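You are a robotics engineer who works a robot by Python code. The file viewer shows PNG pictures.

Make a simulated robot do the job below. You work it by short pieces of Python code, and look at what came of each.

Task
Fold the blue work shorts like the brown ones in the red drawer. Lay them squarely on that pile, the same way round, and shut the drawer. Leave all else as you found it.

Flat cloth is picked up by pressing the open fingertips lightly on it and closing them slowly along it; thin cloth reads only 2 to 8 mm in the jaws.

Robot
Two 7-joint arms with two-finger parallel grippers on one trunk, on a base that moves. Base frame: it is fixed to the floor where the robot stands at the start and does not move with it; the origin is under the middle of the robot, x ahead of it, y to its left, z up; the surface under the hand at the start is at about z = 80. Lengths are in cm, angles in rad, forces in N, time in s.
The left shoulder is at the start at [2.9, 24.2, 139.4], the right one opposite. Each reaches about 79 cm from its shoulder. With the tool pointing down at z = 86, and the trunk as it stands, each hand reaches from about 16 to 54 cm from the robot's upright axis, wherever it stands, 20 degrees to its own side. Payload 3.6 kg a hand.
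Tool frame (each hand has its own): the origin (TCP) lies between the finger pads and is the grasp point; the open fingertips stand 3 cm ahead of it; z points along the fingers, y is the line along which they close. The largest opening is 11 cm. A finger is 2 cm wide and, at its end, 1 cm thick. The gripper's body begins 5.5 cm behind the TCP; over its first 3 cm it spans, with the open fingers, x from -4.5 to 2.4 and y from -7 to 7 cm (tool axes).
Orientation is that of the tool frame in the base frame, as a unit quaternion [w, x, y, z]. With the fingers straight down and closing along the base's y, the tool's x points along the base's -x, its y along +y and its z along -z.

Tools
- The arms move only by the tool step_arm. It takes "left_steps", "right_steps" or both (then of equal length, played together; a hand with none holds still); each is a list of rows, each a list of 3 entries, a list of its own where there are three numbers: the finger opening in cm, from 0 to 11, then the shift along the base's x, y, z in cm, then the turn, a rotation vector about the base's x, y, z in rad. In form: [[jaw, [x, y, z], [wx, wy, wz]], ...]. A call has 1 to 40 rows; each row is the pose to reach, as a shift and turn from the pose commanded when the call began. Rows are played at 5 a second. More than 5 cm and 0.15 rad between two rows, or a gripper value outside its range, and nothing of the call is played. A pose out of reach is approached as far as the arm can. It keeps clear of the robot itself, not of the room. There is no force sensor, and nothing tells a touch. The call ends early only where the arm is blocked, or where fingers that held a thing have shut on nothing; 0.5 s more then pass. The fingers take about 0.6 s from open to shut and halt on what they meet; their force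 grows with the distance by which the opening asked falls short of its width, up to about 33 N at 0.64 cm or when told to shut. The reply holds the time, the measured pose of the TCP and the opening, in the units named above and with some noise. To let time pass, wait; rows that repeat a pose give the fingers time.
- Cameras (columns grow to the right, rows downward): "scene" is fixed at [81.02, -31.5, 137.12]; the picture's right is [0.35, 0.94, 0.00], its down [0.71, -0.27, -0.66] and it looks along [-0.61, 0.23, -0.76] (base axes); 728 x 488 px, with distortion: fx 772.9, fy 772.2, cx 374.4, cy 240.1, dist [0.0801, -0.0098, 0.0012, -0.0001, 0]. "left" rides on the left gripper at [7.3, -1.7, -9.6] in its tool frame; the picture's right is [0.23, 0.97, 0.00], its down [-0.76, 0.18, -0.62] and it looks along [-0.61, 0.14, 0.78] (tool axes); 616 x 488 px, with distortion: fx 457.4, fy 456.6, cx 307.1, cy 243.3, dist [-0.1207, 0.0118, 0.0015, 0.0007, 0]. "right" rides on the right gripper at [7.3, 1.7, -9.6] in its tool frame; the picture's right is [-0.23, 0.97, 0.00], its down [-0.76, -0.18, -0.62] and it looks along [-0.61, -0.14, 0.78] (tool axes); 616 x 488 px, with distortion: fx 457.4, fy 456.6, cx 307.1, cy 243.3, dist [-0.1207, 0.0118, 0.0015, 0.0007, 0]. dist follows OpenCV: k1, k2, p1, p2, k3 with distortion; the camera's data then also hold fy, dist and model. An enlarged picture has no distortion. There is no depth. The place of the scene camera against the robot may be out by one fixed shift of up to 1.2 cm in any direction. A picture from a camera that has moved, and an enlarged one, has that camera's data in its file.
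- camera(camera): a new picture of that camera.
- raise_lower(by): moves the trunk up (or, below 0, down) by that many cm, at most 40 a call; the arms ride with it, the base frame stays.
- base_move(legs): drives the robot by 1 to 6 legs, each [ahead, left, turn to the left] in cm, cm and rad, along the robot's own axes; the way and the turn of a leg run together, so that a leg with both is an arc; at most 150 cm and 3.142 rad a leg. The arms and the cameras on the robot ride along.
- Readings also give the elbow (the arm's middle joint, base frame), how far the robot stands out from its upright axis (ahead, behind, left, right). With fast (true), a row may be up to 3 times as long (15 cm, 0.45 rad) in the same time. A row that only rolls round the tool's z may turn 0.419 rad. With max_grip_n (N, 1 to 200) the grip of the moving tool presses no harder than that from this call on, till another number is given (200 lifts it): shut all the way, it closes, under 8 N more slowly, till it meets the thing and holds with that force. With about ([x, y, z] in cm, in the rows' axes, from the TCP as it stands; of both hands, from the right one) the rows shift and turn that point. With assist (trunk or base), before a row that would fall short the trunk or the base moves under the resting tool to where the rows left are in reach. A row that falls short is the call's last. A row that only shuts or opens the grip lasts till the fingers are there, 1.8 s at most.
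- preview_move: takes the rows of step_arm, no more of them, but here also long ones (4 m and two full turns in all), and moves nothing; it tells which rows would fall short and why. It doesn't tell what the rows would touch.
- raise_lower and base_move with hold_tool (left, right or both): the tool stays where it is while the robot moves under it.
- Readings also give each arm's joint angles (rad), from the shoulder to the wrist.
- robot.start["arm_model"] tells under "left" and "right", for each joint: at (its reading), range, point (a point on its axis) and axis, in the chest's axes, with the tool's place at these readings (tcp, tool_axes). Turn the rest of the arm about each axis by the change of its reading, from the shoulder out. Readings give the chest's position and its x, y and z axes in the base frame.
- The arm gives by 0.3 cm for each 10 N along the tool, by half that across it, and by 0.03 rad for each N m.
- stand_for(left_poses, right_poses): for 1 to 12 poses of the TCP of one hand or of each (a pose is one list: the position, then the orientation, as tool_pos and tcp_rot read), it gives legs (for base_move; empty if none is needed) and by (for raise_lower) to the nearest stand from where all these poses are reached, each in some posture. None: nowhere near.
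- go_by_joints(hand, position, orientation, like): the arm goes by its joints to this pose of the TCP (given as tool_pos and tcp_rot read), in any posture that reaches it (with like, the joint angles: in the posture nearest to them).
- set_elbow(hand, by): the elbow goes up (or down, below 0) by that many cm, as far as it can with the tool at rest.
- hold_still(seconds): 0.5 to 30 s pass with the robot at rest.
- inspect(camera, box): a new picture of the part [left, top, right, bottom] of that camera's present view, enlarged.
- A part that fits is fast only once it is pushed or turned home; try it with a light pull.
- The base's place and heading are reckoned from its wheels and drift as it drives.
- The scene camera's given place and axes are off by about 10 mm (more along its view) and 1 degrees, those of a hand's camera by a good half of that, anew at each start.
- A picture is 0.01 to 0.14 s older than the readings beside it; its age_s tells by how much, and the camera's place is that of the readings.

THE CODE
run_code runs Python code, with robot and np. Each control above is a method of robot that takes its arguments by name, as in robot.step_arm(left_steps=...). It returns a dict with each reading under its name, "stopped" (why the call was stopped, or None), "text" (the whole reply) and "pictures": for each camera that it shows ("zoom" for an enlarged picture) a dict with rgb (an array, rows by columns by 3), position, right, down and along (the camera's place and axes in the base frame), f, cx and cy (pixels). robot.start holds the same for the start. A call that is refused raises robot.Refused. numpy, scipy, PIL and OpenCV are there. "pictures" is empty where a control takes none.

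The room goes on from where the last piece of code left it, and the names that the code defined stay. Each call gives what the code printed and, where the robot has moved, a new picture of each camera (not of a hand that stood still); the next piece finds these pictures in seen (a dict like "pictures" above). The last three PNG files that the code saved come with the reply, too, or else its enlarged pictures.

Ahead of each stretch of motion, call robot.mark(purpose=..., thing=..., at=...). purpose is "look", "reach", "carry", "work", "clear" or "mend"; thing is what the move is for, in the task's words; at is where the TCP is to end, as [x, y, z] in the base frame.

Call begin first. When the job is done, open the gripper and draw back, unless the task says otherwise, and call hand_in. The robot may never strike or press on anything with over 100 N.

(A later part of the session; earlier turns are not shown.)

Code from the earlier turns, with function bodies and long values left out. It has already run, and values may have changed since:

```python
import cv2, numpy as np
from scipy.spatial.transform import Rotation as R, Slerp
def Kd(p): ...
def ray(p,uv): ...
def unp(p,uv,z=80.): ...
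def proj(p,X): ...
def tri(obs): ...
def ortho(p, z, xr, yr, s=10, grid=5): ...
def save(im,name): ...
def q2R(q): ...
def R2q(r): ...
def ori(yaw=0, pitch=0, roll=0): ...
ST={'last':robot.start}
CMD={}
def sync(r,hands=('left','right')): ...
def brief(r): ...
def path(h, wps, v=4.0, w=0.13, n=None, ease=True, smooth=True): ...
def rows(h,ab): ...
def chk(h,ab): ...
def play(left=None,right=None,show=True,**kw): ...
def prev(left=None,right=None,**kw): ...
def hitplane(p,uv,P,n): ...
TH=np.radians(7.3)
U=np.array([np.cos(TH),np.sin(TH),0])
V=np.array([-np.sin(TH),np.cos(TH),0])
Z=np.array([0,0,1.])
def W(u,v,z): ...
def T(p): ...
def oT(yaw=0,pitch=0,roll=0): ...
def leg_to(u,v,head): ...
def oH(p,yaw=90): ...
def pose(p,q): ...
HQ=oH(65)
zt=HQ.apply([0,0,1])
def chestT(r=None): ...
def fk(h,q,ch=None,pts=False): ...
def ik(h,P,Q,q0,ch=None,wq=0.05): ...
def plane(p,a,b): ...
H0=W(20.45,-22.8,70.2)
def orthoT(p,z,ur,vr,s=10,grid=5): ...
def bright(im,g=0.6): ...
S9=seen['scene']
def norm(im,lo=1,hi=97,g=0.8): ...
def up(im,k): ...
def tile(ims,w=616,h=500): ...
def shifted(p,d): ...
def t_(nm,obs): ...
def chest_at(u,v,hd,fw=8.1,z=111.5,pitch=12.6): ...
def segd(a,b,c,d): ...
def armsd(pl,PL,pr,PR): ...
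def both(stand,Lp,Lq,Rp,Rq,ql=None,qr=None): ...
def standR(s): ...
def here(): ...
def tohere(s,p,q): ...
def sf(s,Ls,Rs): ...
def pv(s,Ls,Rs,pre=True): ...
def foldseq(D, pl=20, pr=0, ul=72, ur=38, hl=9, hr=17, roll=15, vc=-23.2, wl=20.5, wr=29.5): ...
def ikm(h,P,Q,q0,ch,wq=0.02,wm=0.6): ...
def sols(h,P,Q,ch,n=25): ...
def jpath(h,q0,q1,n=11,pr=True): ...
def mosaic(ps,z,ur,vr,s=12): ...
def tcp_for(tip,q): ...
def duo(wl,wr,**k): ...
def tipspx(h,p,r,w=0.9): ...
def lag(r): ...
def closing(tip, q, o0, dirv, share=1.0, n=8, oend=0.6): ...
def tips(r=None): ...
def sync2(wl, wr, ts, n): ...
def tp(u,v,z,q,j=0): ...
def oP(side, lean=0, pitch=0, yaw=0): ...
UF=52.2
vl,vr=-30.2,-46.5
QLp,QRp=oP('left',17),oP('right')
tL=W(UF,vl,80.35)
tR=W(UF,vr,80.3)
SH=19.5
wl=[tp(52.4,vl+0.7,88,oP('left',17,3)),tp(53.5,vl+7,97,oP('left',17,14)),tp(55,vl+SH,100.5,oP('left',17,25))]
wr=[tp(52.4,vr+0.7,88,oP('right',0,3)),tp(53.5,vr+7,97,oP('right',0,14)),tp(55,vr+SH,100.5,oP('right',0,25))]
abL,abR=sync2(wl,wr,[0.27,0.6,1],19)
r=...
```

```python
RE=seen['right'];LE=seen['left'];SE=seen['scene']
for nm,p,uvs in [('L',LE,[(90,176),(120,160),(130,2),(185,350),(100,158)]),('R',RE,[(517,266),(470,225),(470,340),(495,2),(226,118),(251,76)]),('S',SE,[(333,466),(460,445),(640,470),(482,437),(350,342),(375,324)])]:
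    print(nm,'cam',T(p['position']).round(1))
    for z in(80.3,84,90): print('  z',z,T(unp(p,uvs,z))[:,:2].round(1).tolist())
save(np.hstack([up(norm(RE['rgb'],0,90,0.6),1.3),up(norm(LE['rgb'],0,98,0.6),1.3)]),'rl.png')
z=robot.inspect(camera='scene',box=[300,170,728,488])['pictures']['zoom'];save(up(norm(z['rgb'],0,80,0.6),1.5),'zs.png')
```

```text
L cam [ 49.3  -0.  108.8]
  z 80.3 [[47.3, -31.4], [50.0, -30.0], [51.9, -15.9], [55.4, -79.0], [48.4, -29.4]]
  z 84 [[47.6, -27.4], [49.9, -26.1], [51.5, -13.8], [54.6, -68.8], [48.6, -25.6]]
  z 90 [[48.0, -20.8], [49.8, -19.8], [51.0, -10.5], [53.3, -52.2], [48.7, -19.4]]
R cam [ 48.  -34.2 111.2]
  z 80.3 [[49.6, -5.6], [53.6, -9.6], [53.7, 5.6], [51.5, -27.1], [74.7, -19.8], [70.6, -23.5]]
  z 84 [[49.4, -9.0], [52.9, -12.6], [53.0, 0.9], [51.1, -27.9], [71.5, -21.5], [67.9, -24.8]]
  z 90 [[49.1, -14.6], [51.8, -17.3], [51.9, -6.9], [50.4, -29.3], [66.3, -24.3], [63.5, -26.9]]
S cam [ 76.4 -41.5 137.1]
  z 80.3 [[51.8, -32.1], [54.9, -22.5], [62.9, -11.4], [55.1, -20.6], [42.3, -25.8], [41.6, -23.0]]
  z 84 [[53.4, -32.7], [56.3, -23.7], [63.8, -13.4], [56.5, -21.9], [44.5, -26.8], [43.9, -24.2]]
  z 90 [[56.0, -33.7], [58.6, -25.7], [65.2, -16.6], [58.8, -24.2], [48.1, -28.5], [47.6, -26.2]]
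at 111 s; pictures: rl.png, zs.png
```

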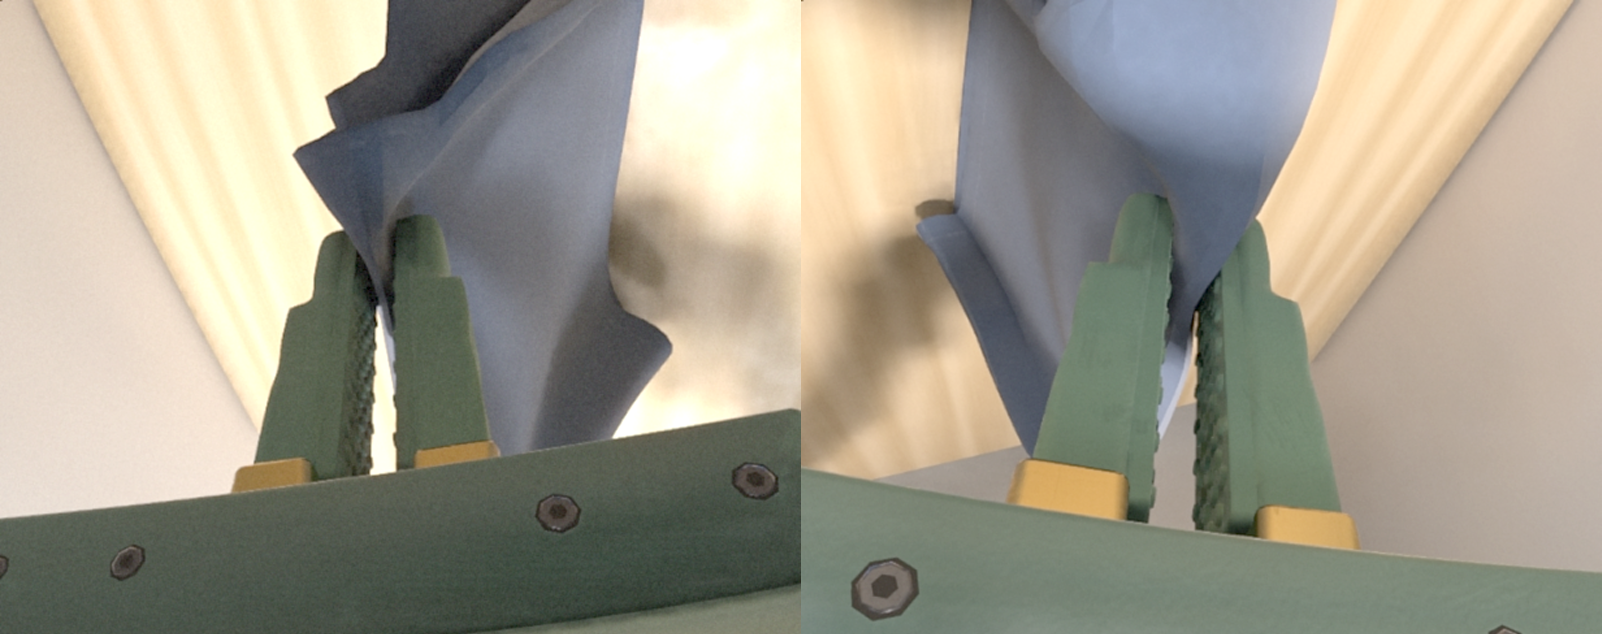

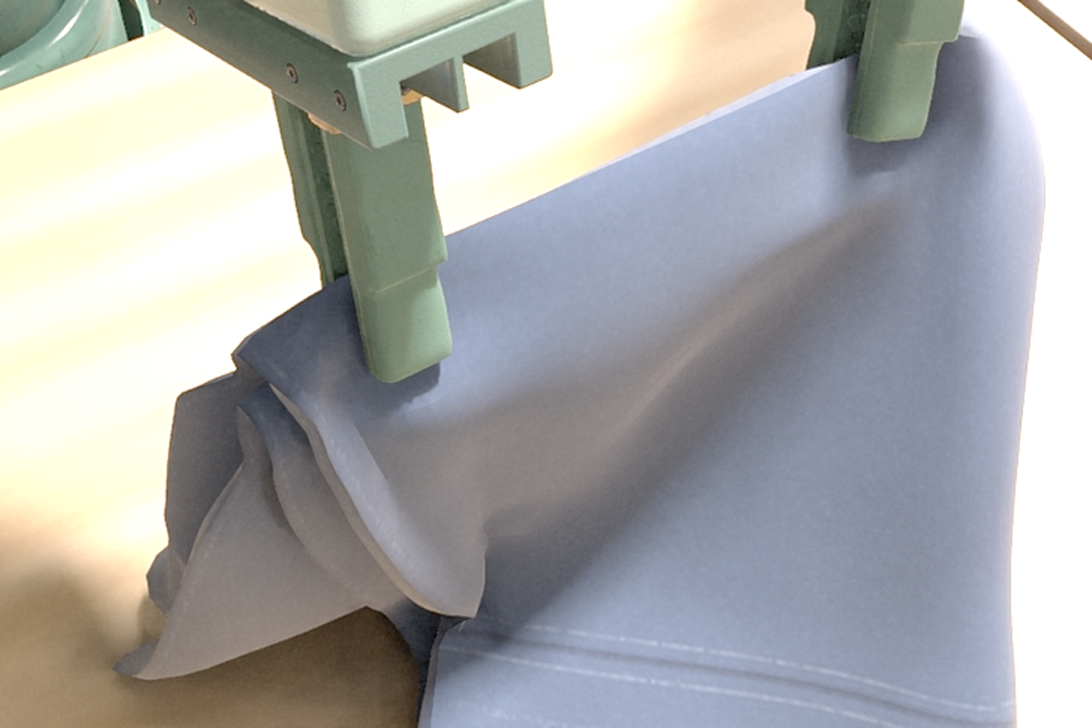

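```python
vL,vR=vl+SH,vr+SH
prof=[(51,98.3,25),(45,95.5,27),(38,91.5,30),(31,86.6,34),(24.2,82.6,38)]
wl=[tp(u,vL,z,oP('left',17,p)) for u,z,p in prof];wr=[tp(u,vR,z,oP('right',0,p)) for u,z,p in prof]
x,y,h=ST['last']['robot x, y, heading'];b0=T([x,y,0]);S4=(b0[0]-10,b0[1],np.degrees(h-TH))
tx=pv(S4,[(CMD['left'][0],CMD['left'][1])]+[a[:2] for a in wl],[(CMD['right'][0],CMD['right'][1])]+[a[:2] for a in wr]);print(tx)
if 'every row' in tx:
    robot.mark(purpose='work',thing='blue work shorts, fold legs under',at=wr[-1][0].round(1).tolist())
    r=robot.base_move(legs=[[-10,0,0]],hold_tool='both');sync(r);brief(r);print(tips())
    for h in('left','right'): CMD[h][2]=0.
    abL,abR=sync2(wl,wr,[0.13,0.31,0.54,0.77,1],20)
    r=prev(left=abL,right=abR)
    if 'every row' in r['text']:
        r=play(left=abL,right=abR);print(tips(),T(r['right_elbow']).round(1),lag(r))
```

```text
every row is in reach
t 113.3 stopped: None
  left [54.5, -2.7, 103.03] [0.249, 0.663, 0.703, 0.065] open 0.78 q [1.665, 0.22, -0.925, 0.997, 1.648, -1.784, -0.454] elb [21.4, 12.4, 108.9]
  right [56.67, -19.75, 103.14] [-0.162, 0.732, -0.645, 0.144] open 0.78 q [1.71, 0.037, -0.93, 0.869, 1.45, -2.005, -0.274] elb [28.31, -38.81, 110.31]
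  base [-15.29, -21.2, 0.128] chest [-7.42, -20.27, 111.46] travel [-22.8, 53.5] out [75.0, 32.0, 36.0, 31.0]
{'left': [54.9, -10.5, 100.4], 'right': [55.0, -26.8, 100.4]}
L (20, np.float64(2.05), 0.016)
R (20, np.float64(2.05), 0.016)
every row is in reach
t 118.3 stopped: None
  left [23.39, -6.93, 85.0] [0.318, 0.654, 0.67, 0.15] open 0.78 q [0.937, 0.731, -1.262, 2.508, 0.888, -1.829, 0.403] elb [5.92, 24.8, 92.7]
  right [25.46, -23.92, 85.04] [-0.244, 0.711, -0.624, 0.214] open 0.76 q [1.143, 0.468, -1.468, 2.407, 1.342, -2.538, 1.04] elb [22.11, -52.4, 93.6]
  base [-15.28, -21.19, 0.128] chest [-7.48, -20.26, 111.46] travel [-22.8, 53.5] out [43.0, 32.0, 50.0, 42.0]
{'left': [24.1, -10.7, 82.7], 'right': [24.1, -27.0, 82.7]} [ 15.3 -54.8  93.6] {'left': [-0.11, -0.02, 0.14], 'right': [-0.14, 0.04, 0.08]}
at 118 s; pictures: scene, right, left
```

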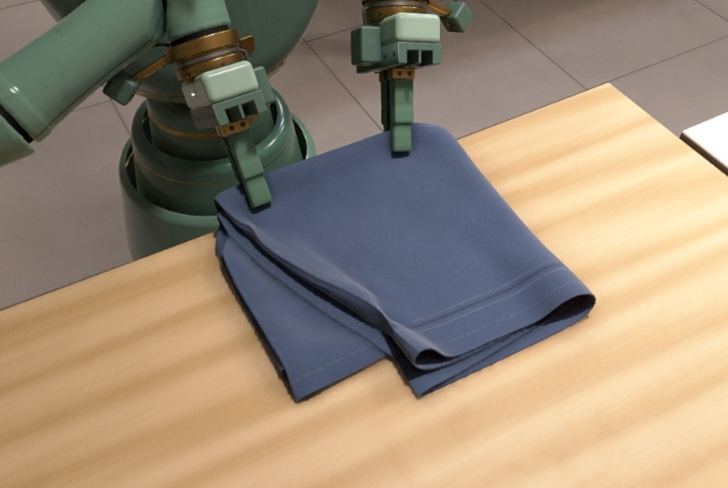

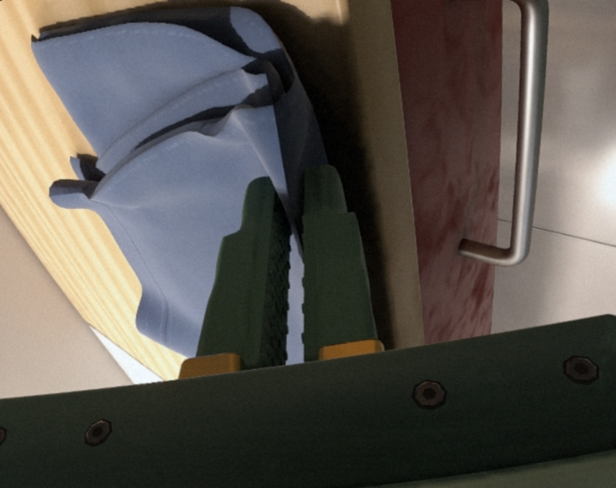

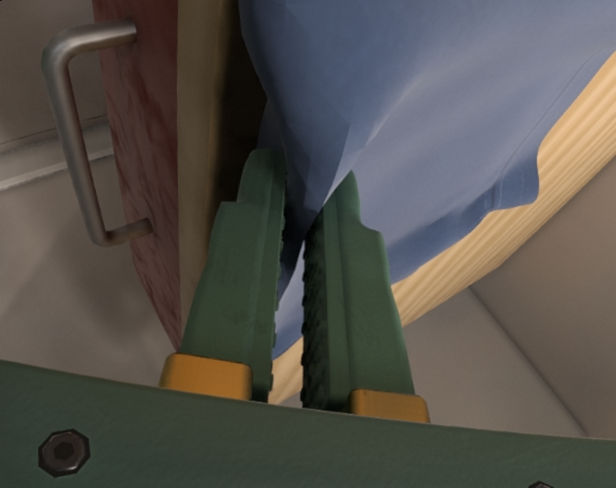

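```python
SF=seen['scene'];RF=seen['right'];LF=seen['left']
im=orthoT(SF,81,(12,60),(-45,5),s=16)
def draw(im,pts,ur,vr,s,col=(255,0,0),closed=True):
    px=np.array([[(vr[1]-p[1])*s,(ur[1]-p[0])*s] for p in pts]).round().astype(np.int32);cv2.polylines(im,[px],closed,col,1,cv2.LINE_AA)
brown=np.array([[-1.1,-1.0],[-4.9,-29.5],[14.3,-34.7],[16,-33.3],[16.3,-25.5],[20.9,-23.7],[23.7,-23.5],[26.2,-3.3]])
def rot2(P,deg,c): 
    a=np.radians(deg);return (np.array(P)-c)@np.array([[np.cos(a),np.sin(a)],[-np.sin(a),np.cos(a)]])+c
draw(im,rot2(brown,6.5,brown[0])-brown[0]+[21.5,-3.5],(12,60),(-45,5),16);save(im,'m.png')
S5=(-42,-3,0)
Lh=(CMD['left'][0],CMD['left'][1])
Rs=[(H0-10*zt,HQ),(H0-1.3*zt,HQ)]+[(H0-1.3*zt-k*U,HQ) for k in(10,20,30,36,41)]
print(pv(S5,[Lh]*len(Rs),Rs))
```

```text
every row is in reach
at 118 s; pictures: scene, m.png
```

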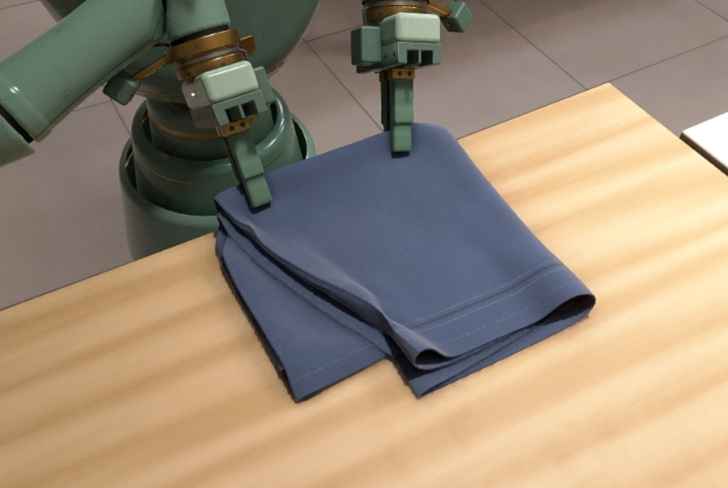

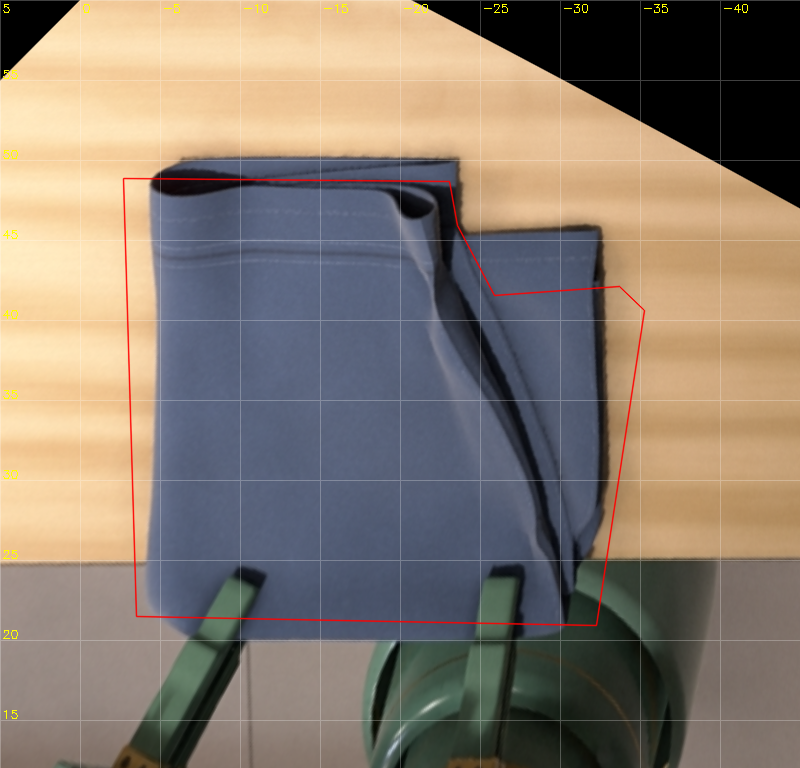

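```python
GRIP_R=[CMD['right'][0].copy(),CMD['right'][1]];GRIP_L=[CMD['left'][0].copy(),CMD['left'][1]]
ab=[tp(24.0,vR,82.5,oP('right',0,38),3.0),tp(23.2,vR,82.5,oP('right',0,37),5.5),tp(21,vR-0.2,83,oP('right',0,33),6),tp(18.5,vR-0.8,84,oP('right',0,28),6),tp(16.5,vR-1.5,85,oP('right',0,24),6)]
r=prev(right=ab)
if 'every row' in r['text']:
    robot.mark(purpose='clear',thing='blue work shorts',at=ab[-1][0].round(1).tolist())
    r=play(right=ab);print(tips(),T(r['right_elbow']).round(1))
```

```text
R (5, np.float64(2.61), 0.087)
right hand would fall short: row 4, 5 (row 4: joint 4 at its end (1 is at the shoulder); short by 1.0 cm and 0.035 rad; the last pose is in reach with the trunk moved by 5.0 cm; with assist the robot looks for a place from which the rows are in reach)
at 118 s; pictures: scene
```

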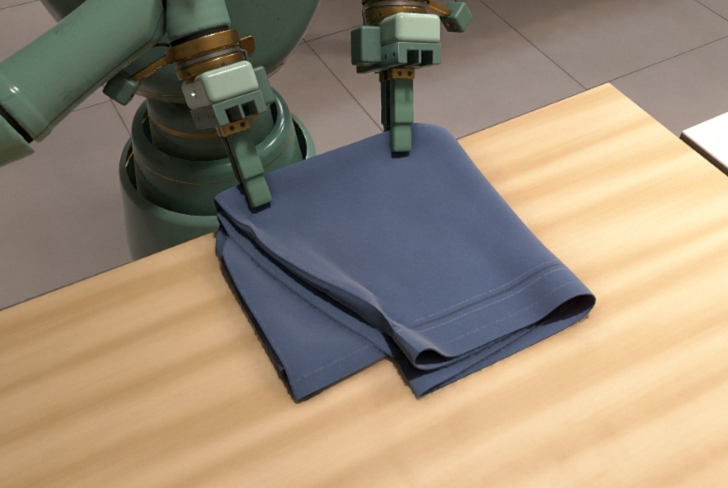

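```python
ab=[tp(24.0,vR,82.5,oP('right',0,38),3.0),tp(23.2,vR,82.7,oP('right',0,35),5.5),tp(21.3,vR,83.8,oP('right',0,28),6),tp(19.3,vR,85,oP('right',0,20),6),tp(17.6,vR,85.8,oP('right',0,13),6)]
r=prev(right=ab)
if 'every row' in r['text']:
    robot.mark(purpose='clear',thing='blue work shorts',at=ab[-1][0].round(1).tolist())
    r=play(right=ab);print(tips(),T(r['right_elbow']).round(1))
```

```text
R (5, np.float64(2.12), 0.14)
every row is in reach
t 119.8 stopped: None
  left [23.44, -6.94, 84.98] [0.317, 0.655, 0.67, 0.15] open 0.78 q [0.939, 0.731, -1.26, 2.508, 0.894, -1.831, 0.405] elb [5.9, 24.71, 92.68]
  right [20.15, -24.65, 88.83] [-0.088, 0.745, -0.657, 0.074] open 6.02 q [1.473, 0.463, -1.443, 2.431, 2.005, -2.337, 1.171] elb [26.51, -51.7, 102.1]
  base [-15.28, -21.19, 0.128] chest [-7.48, -20.27, 111.41] travel [-22.8, 53.5] out [45.0, 32.0, 50.0, 42.0]
{'left': [24.1, -10.7, 82.7], 'right': [17.5, -27.0, 85.9]} [ 19.7 -54.6 102.1]
at 120 s; pictures: scene, right
```

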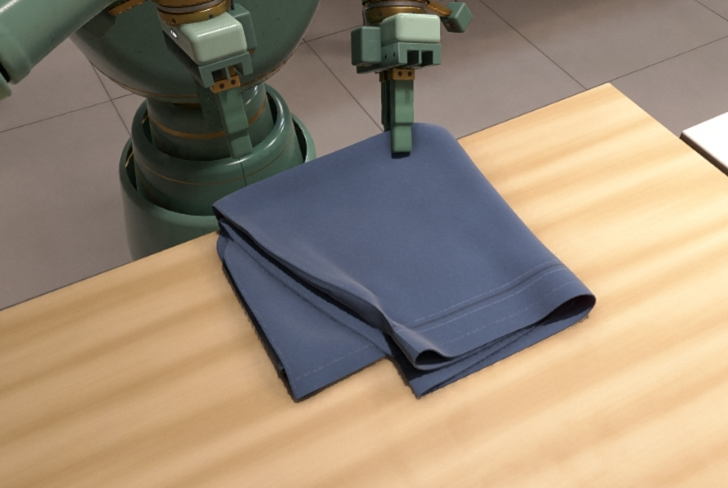

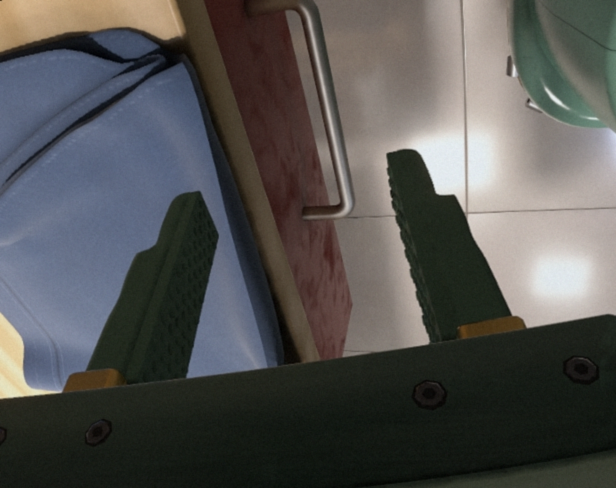

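```python
RG=seen['right'];SG=seen['scene']
print('handle',T(tri([(RG,(305,212)),(RF,(463,246))])[0]).round(1),T(unp(RG,[(305,212),(349,205),(310,12)],69.8)).round(1))
print('edge',T(unp(RG,[(178,2),(188,40)],79.7)).round(1),'fold',T(unp(RG,[(188,60),(220,160),(283,360)],81.5)).round(1))
lg=leg_to(-42,-3.5,TH);print(lg)
robot.mark(purpose='reach',thing='red drawer handle',at=(H0-10*zt).round(1).tolist())
r=robot.base_move(legs=[lg],hold_tool='left');sync(r);CMD['left'][2]=0.;brief(r);print(tips(),T(r['right_elbow']).round(1),T([*r['robot x, y, heading'][:2],0]).round(1))
```

```text
handle [ 24.  -15.2  71.3] [[ 24.6 -14.1  69.8]
 [ 20.9 -14.6  69.8]
 [ 20.7 -28.8  69.8]]
edge [[ 23.3 -32.2  79.7]
 [ 23.4 -30.7  79.7]] fold [[ 22.7 -30.3  81.5]
 [ 23.  -25.7  81.5]
 [ 24.2 -10.8  81.5]]
[-24.14675052007802, 15.58383186336165, -0.000590964604413935]
t 126.0 stopped: None
  left [24.11, -6.87, 84.88] [0.317, 0.651, 0.673, 0.149] open 0.76 q [1.286, 0.07, -1.197, 1.297, 0.932, -1.346, -0.143] elb [-6.42, 19.09, 96.7]
  right [-5.1, -12.5, 88.84] [-0.088, 0.748, -0.654, 0.073] open 6.02 q [1.475, 0.463, -1.443, 2.431, 2.009, -2.335, 1.171] elb [1.51, -39.49, 102.21]
  base [-40.56, -9.24, 0.134] chest [-32.71, -8.28, 111.41] travel [-22.7, 53.6] out [67.0, 32.0, 31.0, 42.0]
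{'left': [24.8, -10.7, 82.6], 'right': [-6.0, -11.7, 85.9]} [ -3.5 -39.4 102.2] [-41.4  -4.    0. ]
at 126 s; pictures: scene, right, left
```

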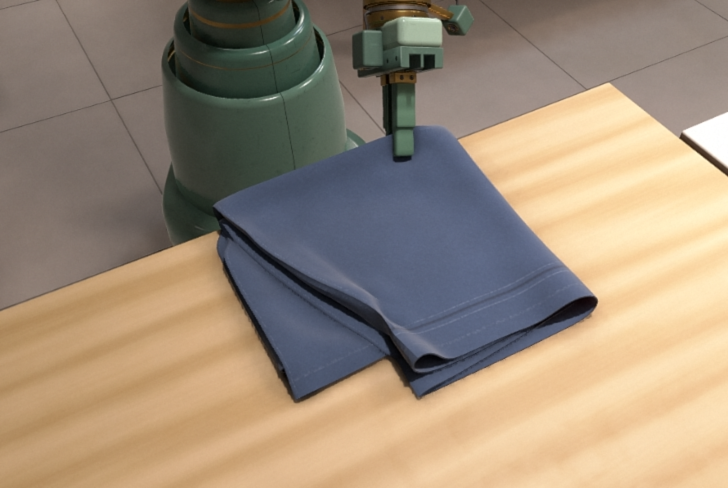

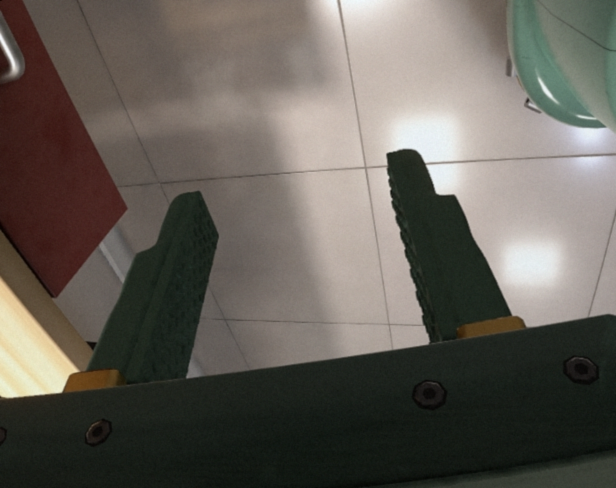

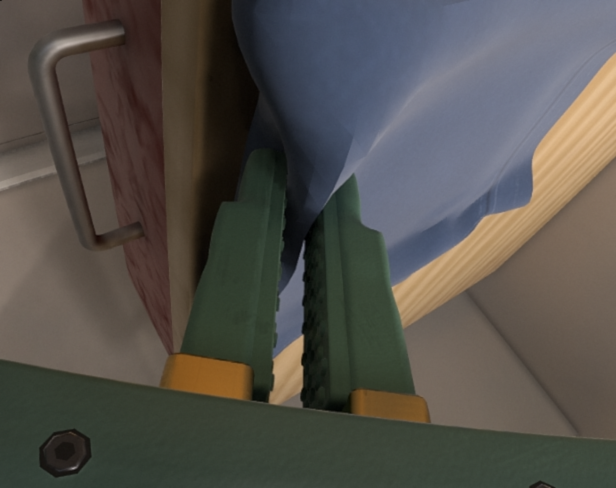

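```python
H1=W(20.5,-22.7,69.7)
ab=path('right',[(W(3,-20,81),oH(42),5.),(H1-9*zt,HQ,4.5)],v=3.5)
r=prev(right=ab)
if 'every row' in r['text']:
    robot.mark(purpose='reach',thing='red drawer handle',at=ab[-1][0].round(1).tolist())
    r=play(right=ab);print(T(r['right_elbow']).round(1))
    RH=robot.camera(camera='right')['pictures']['right']
    im=RH['rgb'].copy()
    for uv in proj(RH,[W(20.45,v,70.2) for v in(-28,-23,-17)]): cv2.circle(im,tuple(int(a) for a in uv),4,(0,255,0),1)
    save(im,'r7.png')
```

```text
R (10, np.float64(3.08), 0.1)
every row is in reach
t 128.5 stopped: None
  left [24.07, -6.86, 84.9] [0.317, 0.651, 0.673, 0.149] open 0.76 q [1.285, 0.07, -1.197, 1.297, 0.932, -1.346, -0.143] elb [-6.42, 19.09, 96.7]
  right [15.09, -20.92, 73.53] [-0.403, 0.633, -0.558, 0.355] open 4.48 q [0.979, 0.761, -1.599, 1.887, -0.035, -1.393, 0.599] elb [-8.41, -48.91, 93.1]
  base [-40.55, -9.25, 0.134] chest [-32.75, -8.26, 111.43] travel [-22.7, 53.6] out [67.0, 32.0, 31.0, 50.0]
[-14.6 -47.4  93.1]
at 129 s; pictures: scene, right, r7.png
```

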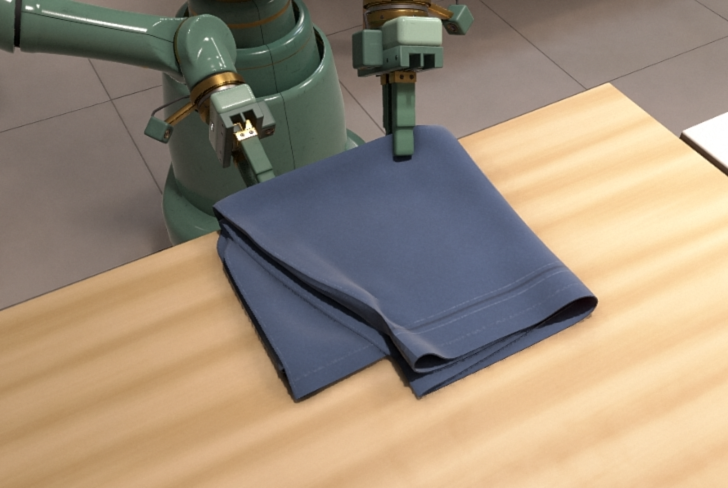

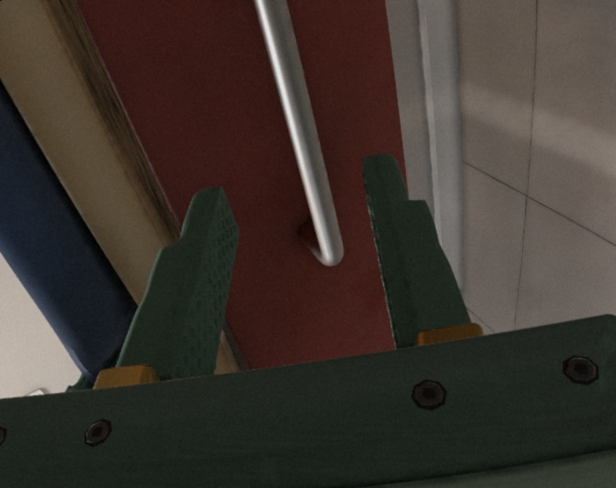

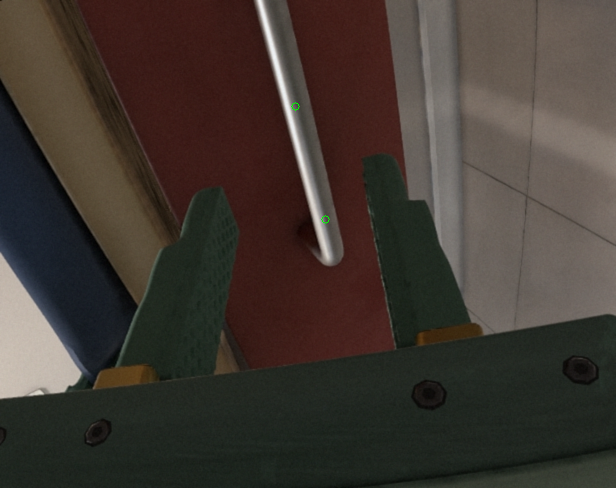

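```python
G=W(19.1,-22.7,70.2)
robot.mark(purpose='reach',thing='red drawer handle',at=G.round(1).tolist())
r=robot.set_elbow(hand='right',by=-11);ST['last']=r;print(T(r['right_elbow']).round(1),r['right_joint angles'],lag(r))
ab=path('right',[(G,HQ,4.2)],v=3)+[(G,HQ,0)]
r=play(right=ab,show=False);print(r['right_opening'],lag(r),T(r['right_elbow']).round(1))
if 0.6<r['right_opening']<2.0:
    ab=path('right',[(G-22*U,HQ,0)],v=2.8)
    r=prev(right=ab+[(G-k*U,HQ,0) for k in(26,30,34,38,41)])
    robot.mark(purpose='work',thing='red drawer',at=(G-39*U).round(1).tolist())
    r=play(right=ab);print(lag(r),T(r['right_elbow']).round(1))
```

```text
[-27.9 -40.4  82.4] [0.262, 0.456, -0.62, 1.887, -0.234, -0.979, -0.288] {'left': [-0.05, 0.03, 0.01], 'right': [-0.06, 0.01, -0.01]}
1.16 {'left': [-0.05, 0.02, 0.01], 'right': [0.04, -0.03, 0.11]} [-22.5 -37.8  82.6]
R (15, np.float64(4.0), 0.0)
every row is in reach
t 134.3 stopped: None
  left [24.07, -6.84, 84.87] [0.317, 0.652, 0.673, 0.149] open 0.76 q [1.286, 0.07, -1.197, 1.299, 0.934, -1.349, -0.141] elb [-6.4, 19.18, 96.7]
  right [-0.04, -22.8, 70.18] [-0.405, 0.634, -0.555, 0.355] open 1.16 q [-0.211, 0.504, -0.611, 2.098, -0.71, -0.915, -0.044] elb [-35.39, -46.7, 84.4]
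  base [-40.55, -9.24, 0.134] chest [-32.72, -8.24, 111.35] travel [-22.7, 53.6] out [67.0, 32.0, 31.0, 45.0]
{'left': [-0.04, 0.03, -0.01], 'right': [-0.04, 0.09, -0.02]} [-41.  -41.8  84.4]
at 134 s; pictures: scene, right
```

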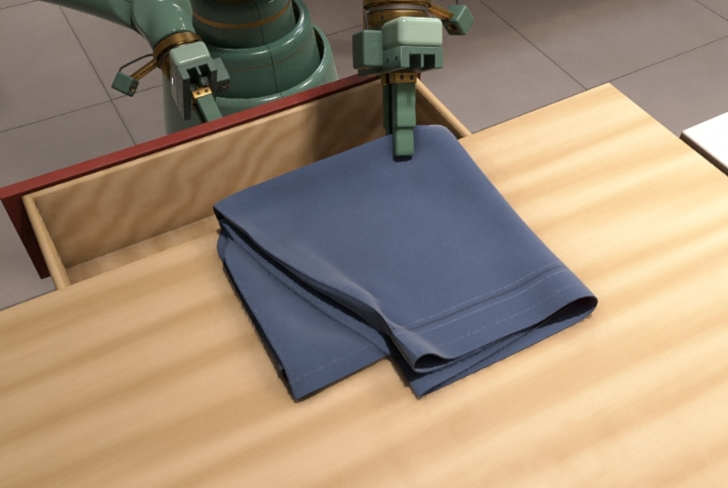

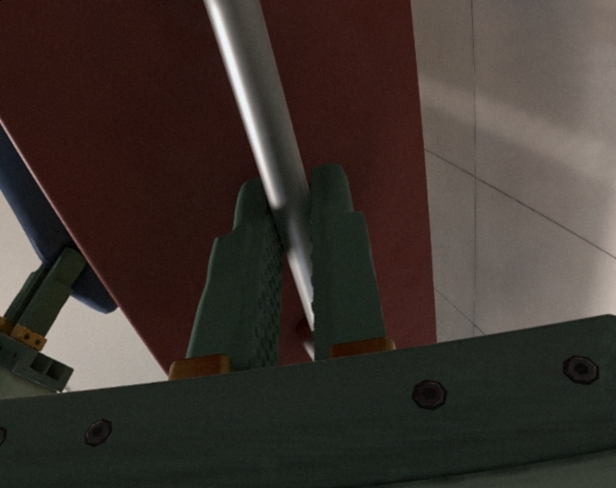

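```python
ab=path('right',[(G-37.6*U,HQ,0)],v=2.6)
r=play(right=ab,show=False);print(lag(r),T(r['right_elbow']).round(1))
PULL=37.6
while PULL<40 and lag(r)['right'][0]<0.25 and not r['stopped']:
    PULL+=0.9
    r=play(right=[(G-PULL*U,HQ,0)],show=False);print(PULL,lag(r),r['right_opening'])
brief(r)
```

```text
{'left': [-0.02, 0.04, 0.01], 'right': [0.02, 0.12, -0.06]} [-50.7 -43.5  91.6]
38.5 {'left': [-0.04, 0.03, 0.02], 'right': [0.01, 0.13, -0.09]} 1.16
39.4 {'left': [-0.04, 0.03, 0.02], 'right': [-0.01, 0.14, -0.08]} 1.16
40.3 {'left': [-0.01, 0.04, 0.0], 'right': [0.04, 0.15, -0.1]} 1.16
t 138.2 stopped: None
  left [24.09, -6.83, 84.88] [0.317, 0.651, 0.673, 0.149] open 0.76 q [1.285, 0.07, -1.197, 1.297, 0.932, -1.346, -0.143] elb [-6.42, 19.1, 96.69]
  right [-18.12, -25.06, 70.1] [-0.406, 0.633, -0.556, 0.355] open 1.16 q [-0.703, 0.574, -0.696, 2.136, -1.377, -1.021, 0.497] elb [-45.8, -49.88, 92.89]
  base [-40.55, -9.24, 0.134] chest [-32.77, -8.25, 111.44] travel [-22.7, 53.6] out [67.0, 32.0, 31.0, 47.0]
at 138 s; pictures: scene, right
```

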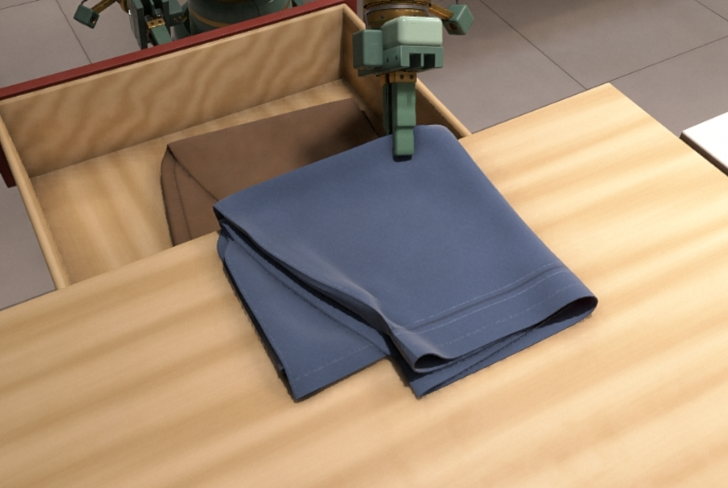

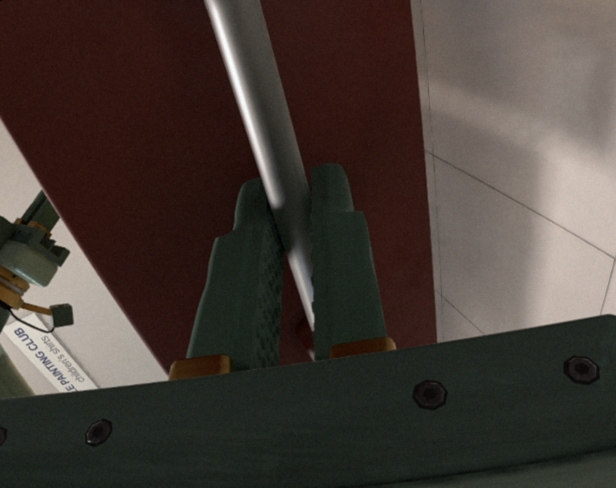

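```python
GO=CMD['right'][0].copy()
ab=[(GO,HQ,4.2),(GO-1.6*zt,HQ,4.2)]
c0=CMD['right'];CMD['right']=[ab[-1][0],HQ,4.2]
ab2=path('right',[(GO-3.6*zt+0.5*Z-0.4*V,HQ,4.2),(W(-24.5,-25,79),oH(74),4.2),(W(-22.5,-26.5,85),oH(82),4.2)],v=3.2)
CMD['right']=c0;ab=ab+ab2
r=prev(right=ab+[(W(-12,-27,86),oH(80),5),(W(2,-27,87),oH(62),6),(W(14,-27,87),oH(45),6),tp(24,-27,82,oP('right',0,38),6)])
if 'every row' in r['text']:
    robot.mark(purpose='clear',thing='red drawer handle',at=ab[-1][0].round(1).tolist())
    r=play(right=ab);print(lag(r),T(r['right_elbow']).round(1))
```

```text
R (13, np.float64(14.04), 0.314)
right hand would fall short: row 10, 11, 12, 13 (row 10: joint 4 at its end (1 is at the shoulder); short by 8.1 cm and 0.017 rad; another posture of the arm reaches the last pose; with assist the robot looks for a place from which the rows are in reach)
at 138 s; pictures: scene
```

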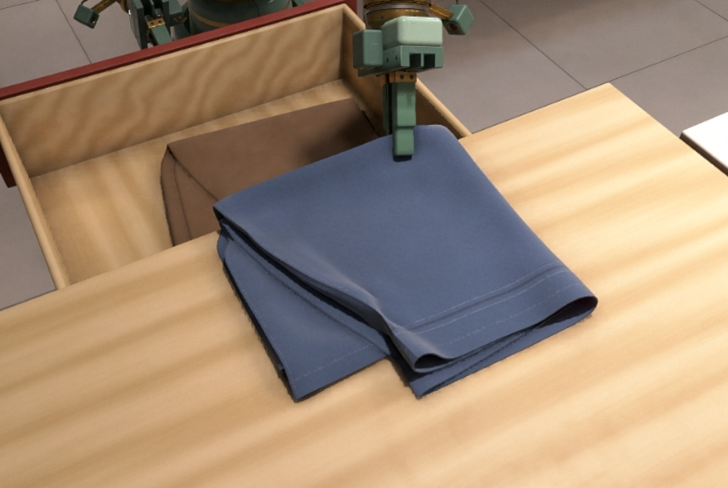

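```python
ab=[(GO,HQ,4.2),(GO-1.6*zt,HQ,4.2)]
c0=CMD['right'];CMD['right']=[ab[-1][0],HQ,4.2]
ab2=path('right',[(GO-3.6*zt+0.5*Z-0.4*V,HQ,4.2),(W(-24.7,-25,78.5),oH(78),4.2),(W(-22.5,-26.5,85.3),oH(92),4.2),(W(-15,-27,86),oH(93),4.5)],v=3.2)
CMD['right']=c0;ab=ab+ab2
rest=[(W(-9,-27,86.2),oH(92),5),(W(-2,-27,86.6),oH(87),6),(W(3,-27,87),oH(78),6),(W(8,-27,87.5),oH(66),6),(W(14,-27,87),oH(50),6),tp(24,-27,82,oP('right',0,38),6)]
r=prev(right=ab+rest)
if 'every row' in r['text']:
    robot.mark(purpose='clear',thing='red drawer handle',at=ab[-1][0].round(1).tolist())
    r=play(right=ab[:7],show=False);print(lag(r),T(r['right_elbow']).round(1))
    if T(r['right_elbow'])[1]>-49 and not r['stopped']:
        r=play(right=ab[7:]);print(lag(r),T(r['right_elbow']).round(1))
```

```text
R (18, np.float64(8.57), 0.279)
every row is in reach
{'left': [-0.05, 0.03, 0.03], 'right': [-0.05, 0.02, 0.0]} [-52.1 -48.7  99.3]
t 141.9 stopped: None
  left [24.06, -6.86, 84.92] [0.317, 0.651, 0.673, 0.149] open 0.76 q [1.285, 0.07, -1.197, 1.297, 0.932, -1.346, -0.143] elb [-6.42, 19.1, 96.69]
  right [-11.49, -28.69, 86.04] [0.545, -0.516, 0.454, -0.48] open 4.48 q [-0.742, 0.791, -0.572, 2.442, -1.602, -1.194, 0.698] elb [-42.3, -55.19, 95.9]
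  base [-40.55, -9.25, 0.134] chest [-32.82, -8.29, 111.45] travel [-22.7, 53.6] out [67.0, 32.0, 31.0, 53.0]
{'left': [-0.05, 0.02, 0.04], 'right': [-0.04, 0.0, 0.04]} [-49.  -49.4  95.9]
at 142 s; pictures: scene, right
```

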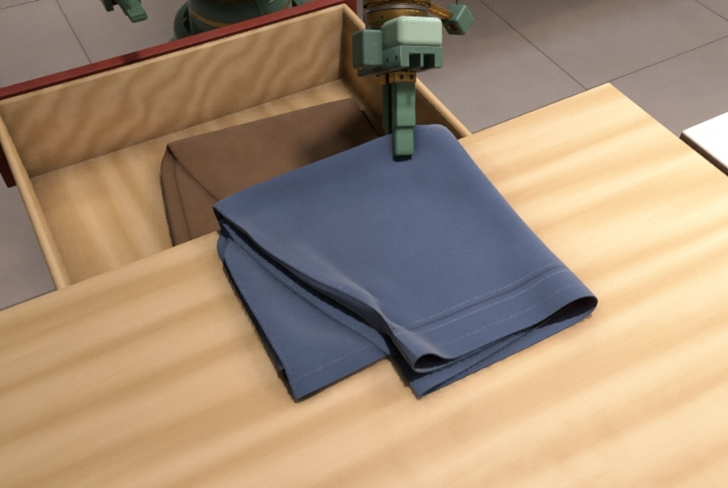

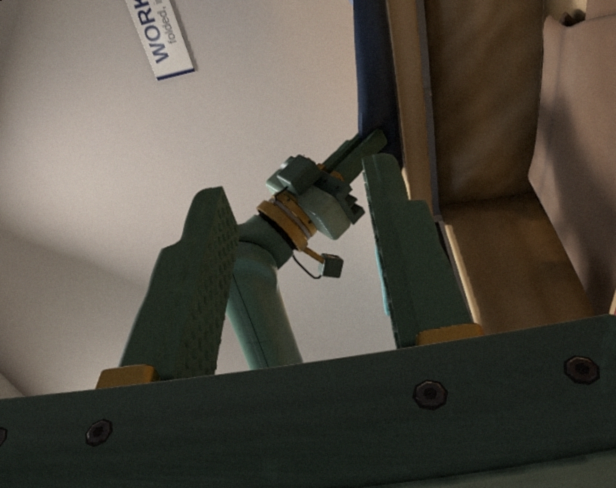

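```python
robot.mark(purpose='reach',thing='blue work shorts, folded edge',at=W(-15,-18,86).round(1).tolist())
lg=leg_to(-41.6,5,ST['last']['robot x, y, heading'][2]);print(lg)
r=robot.base_move(legs=[lg],hold_tool='left');sync(r);CMD['left'][2]=0.;brief(r);print(tips(),T(r['right_elbow']).round(1),T([*r['robot x, y, heading'][:2],0]).round(1))
def yawed(q,d): return R.from_euler('z',d,degrees=True)*q
ab=path('right',[(W(-8,-20,86.3),yawed(oH(91),-12),5),(W(-1,-23,86.8),yawed(oH(86),-22),6)],v=3.2)
rest=[(W(4,-25,87),yawed(oH(76),-15),6),(W(9,-26.5,87.5),yawed(oH(64),-6),6),(W(14,-27,87),oH(50),6),tp(24,-27,82,oP('right',0,38),6)]
r=prev(right=ab+rest)
if 'every row' in r['text']:
    r=play(right=ab);print(lag(r),T(r['right_elbow']).round(1))
```

```text
[-0.14386140533074054, 9.023697891421712, 0.0]
t 144.6 stopped: None
  left [24.02, -6.88, 84.91] [0.317, 0.652, 0.673, 0.149] open 0.76 q [1.346, -0.236, -1.218, 0.92, 0.86, -1.241, -0.175] elb [-7.19, 18.71, 99.11]
  right [-12.91, -19.75, 86.0] [0.544, -0.516, 0.455, -0.48] open 4.48 q [-0.744, 0.791, -0.572, 2.442, -1.602, -1.194, 0.698] elb [-43.7, -46.21, 95.88]
  base [-42.21, -0.47, 0.136] chest [-34.15, 0.72, 111.45] travel [-22.8, 53.6] out [67.0, 32.0, 31.0, 53.0]
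{'left': [24.7, -10.7, 82.6], 'right': [-12.3, -18.0, 86.2]} [-49.2 -40.3  95.9] [-41.9   4.9   0. ]
R (11, np.float64(8.57), 0.266)
every row is in reach
t 146.5 stopped: None
  left [24.02, -6.89, 84.93] [0.317, 0.652, 0.673, 0.149] open 0.76 q [1.346, -0.236, -1.218, 0.92, 0.86, -1.241, -0.175] elb [-7.19, 18.71, 99.11]
  right [1.97, -22.94, 86.8] [0.417, -0.447, 0.577, -0.541] open 6.08 q [-0.269, 0.426, -0.367, 2.423, -0.84, -1.169, -0.002] elb [-38.6, -36.29, 84.3]
  base [-42.21, -0.48, 0.136] chest [-34.15, 0.71, 111.46] travel [-22.8, 53.6] out [67.0, 32.0, 31.0, 43.0]
{'left': [-0.0, -0.01, 0.02], 'right': [0.04, -0.0, 0.0]} [-42.9 -31.1  84.3]
at 147 s; pictures: scene, right
```

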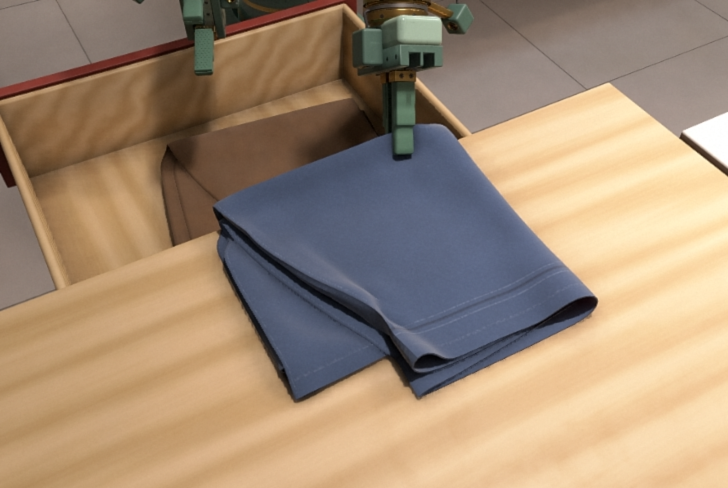

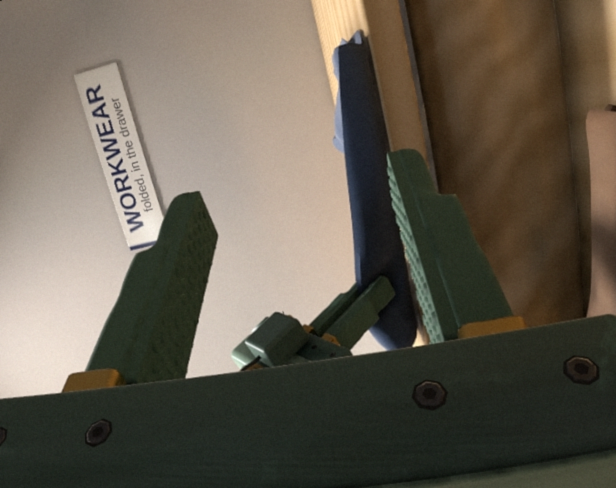

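```python
QG=oP('right',0,38);zg=QG.apply([0,0,1]);TG=W(24.2,-27,81.7)
ab=path('right',[(W(7,-26,87.5),yawed(oH(70),-9),6.5),(W(14,-27,88.6),oH(49),6.5),(tcp_for(TG-4.2*zg,QG),QG,6.5)],v=3.2)
r=prev(right=ab)
if 'every row' in r['text']:
    robot.mark(purpose='reach',thing='blue work shorts, folded edge',at=tcp_for(TG,QG).round(1).tolist())
    r=play(right=ab);print(lag(r),T(r['right_elbow']).round(1),tips())
```

```text
R (10, np.float64(2.74), 0.109)
every row is in reach
t 149.0 stopped: None
  left [24.02, -6.9, 84.92] [0.317, 0.652, 0.673, 0.149] open 0.76 q [1.344, -0.236, -1.218, 0.918, 0.859, -1.241, -0.175] elb [-7.19, 18.71, 99.11]
  right [23.02, -24.24, 87.41] [-0.244, 0.711, -0.624, 0.214] open 6.37 q [0.791, 0.716, -0.414, 1.82, 1.121, -1.703, -0.572] elb [-11.31, -40.4, 91.99]
  base [-42.21, -0.48, 0.136] chest [-34.14, 0.71, 111.48] travel [-22.8, 53.6] out [67.0, 32.0, 31.0, 51.0]
{'left': [-0.0, -0.02, 0.01], 'right': [-0.01, 0.03, 0.04]} [-16.4 -38.6  92. ] {'left': [24.7, -10.8, 82.7], 'right': [21.6, -27.0, 85.0]}
at 149 s; pictures: scene, right
```

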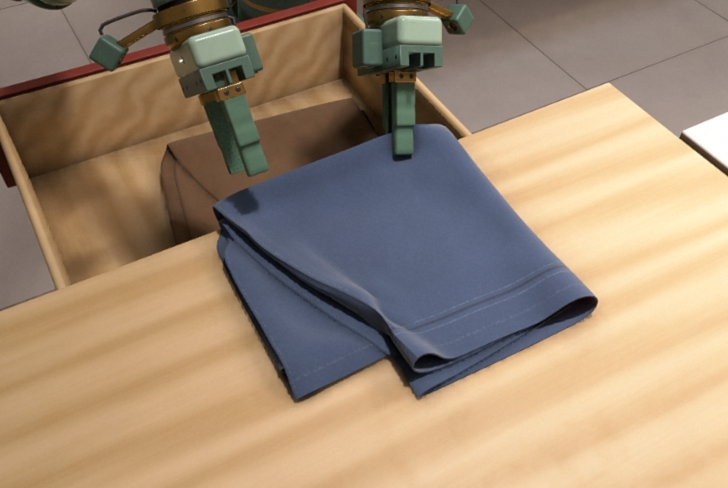

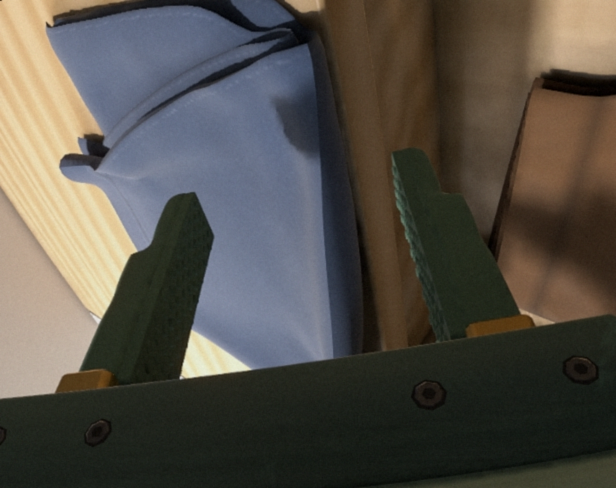

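```python
RI=seen['right'];SI=seen['scene']
def isect(pls,v):
    A=np.array([[n@U,n@Z] for n,d in pls]);b=np.array([d-v*(n@V) for n,d in pls]);return np.linalg.lstsq(A,b,rcond=None)[0].round(2)
print('ridge',isect([plane(RI,(314,70),(326,260)),plane(RG,(182,70),(212,170))],-26))
print('ridge (scene)',isect([plane(RI,(314,70),(326,260)),plane(SI,(225,199),(300,167))],-26))
print('table edge',isect([plane(RI,(322,2),(326,25)),plane(RG,(178,2),(188,40))],-32),T(unp(RI,[(322,2),(326,25)],79.8)).round(1))
print('lower fold line',T(hitplane(RI,[(335,100),(356,220)],W(23.4,0,0),U)).round(1))
t_('corner',[(RI,(308,45)),(SI,(214,206))])
print('brown waist',T(unp(RI,[(531,90),(497,260),(616,96)],64.5)).round(1))
print('brown scene now',T(unp(SI,[(168,146),(352,99),(161,178)],64.7)).round(1),'before',T(unp(S9,[(178,161),(365,113),(170,190)],64.7)).round(1))
```

```text
ridge [21.85 84.26]
ridge (scene) [23.  82.8]
table edge [21.97 82.05] [[ 23.8 -31.1  79.8]
 [ 23.8 -30.3  79.8]]
lower fold line [[ 23.4 -27.7  80.7]
 [ 23.4 -21.9  80.9]]
corner [ 22.9 -30.6  82.1] [0.27, 0.27]
brown waist [[ 20.5 -21.5  64.5]
 [ 22.4  -6.   64.5]
 [ 15.4 -21.6  64.5]]
brown scene now [[ -7.5 -29.   64.7]
 [ -4.8  -2.   64.7]
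 [ -1.9 -31.8  64.7]] before [[ -4.  -28.8  64.7]
 [ -1.1  -1.8  64.7]
 [  0.8 -31.5  64.7]]
at 149 s; pictures: none, as the robot has not moved
```

```python
TG=W(24.5,-26.2,81.2)
ab=path('right',[(tcp_for(TG,QG),QG,6.2)],v=1.8)
pG=ab[-1][0]
ab+=[(pG,QG,3.5),(pG,QG,0)]
robot.mark(purpose='reach',thing='blue work shorts, folded edge',at=pG.round(1).tolist())
r=play(right=ab);print(lag(r),T(r['right_elbow']).round(1),tips())
```

```text
t 151.4 stopped: None
  left [23.85, -7.0, 85.07] [0.317, 0.653, 0.672, 0.15] open 0.76 q [1.346, -0.236, -1.218, 0.918, 0.86, -1.241, -0.175] elb [-7.2, 18.6, 99.1]
  right [24.89, -23.26, 83.01] [-0.235, 0.713, -0.628, 0.204] open 1.67 q [0.803, 0.639, -0.466, 1.658, 1.023, -1.583, -0.66] elb [-10.63, -38.2, 90.9]
  base [-42.25, -0.48, 0.135] chest [-34.35, 0.63, 111.46] travel [-22.8, 53.6] out [67.0, 32.0, 31.0, 49.0]
{'left': [-0.18, -0.1, 0.16], 'right': [-0.92, -0.03, -0.55]} [-15.4 -36.5  90.9] {'left': [24.5, -10.8, 82.8], 'right': [23.5, -26.2, 80.6]}
at 151 s; pictures: scene, right
```

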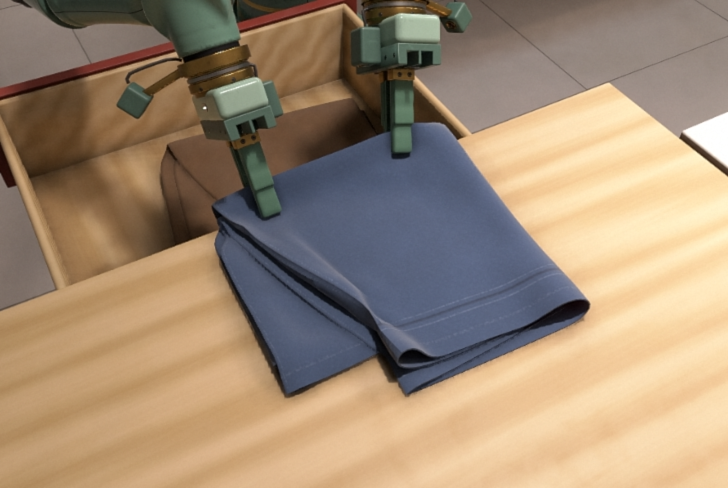

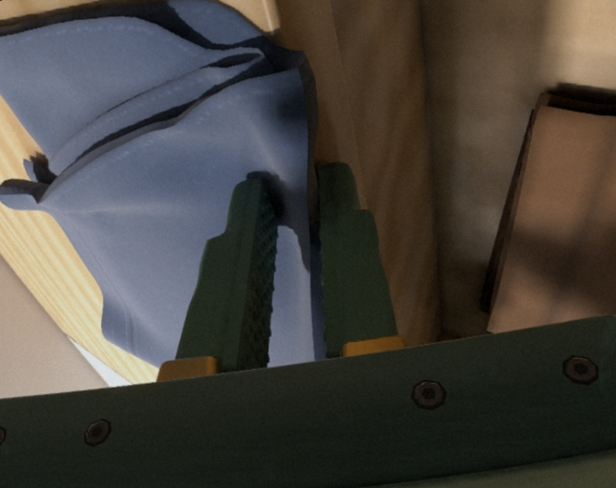

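```python
Tn=W(23.45,-26.2,80.65)
ab=[(tcp_for(Tn-0.6*zg+0.3*U,QG),QG,0),(tcp_for(Tn-1.3*zg+0.3*U,QG),QG,0),(tcp_for(Tn-2.0*zg+0.3*U,QG),QG,0)]
robot.mark(purpose='mend',thing='blue work shorts, folded edge',at=ab[-1][0].round(1).tolist())
r=play(right=ab);print(lag(r),tips())
```

```text
t 152.5 stopped: None
  left [24.04, -6.9, 84.93] [0.317, 0.653, 0.672, 0.149] open 0.76 q [1.346, -0.234, -1.218, 0.92, 0.86, -1.241, -0.175] elb [-7.2, 18.7, 99.1]
  right [23.92, -23.31, 84.56] [-0.246, 0.71, -0.624, 0.214] open 0.73 q [0.766, 0.661, -0.428, 1.752, 1.026, -1.616, -0.625] elb [-11.4, -39.01, 90.7]
  base [-42.2, -0.48, 0.136] chest [-34.11, 0.73, 111.43] travel [-22.8, 53.6] out [67.0, 32.0, 31.0, 50.0]
{'left': [0.02, -0.02, 0.02], 'right': [0.09, 0.04, -0.03]} {'left': [24.7, -10.8, 82.7], 'right': [22.6, -26.1, 82.2]}
at 152 s; pictures: scene, right
```

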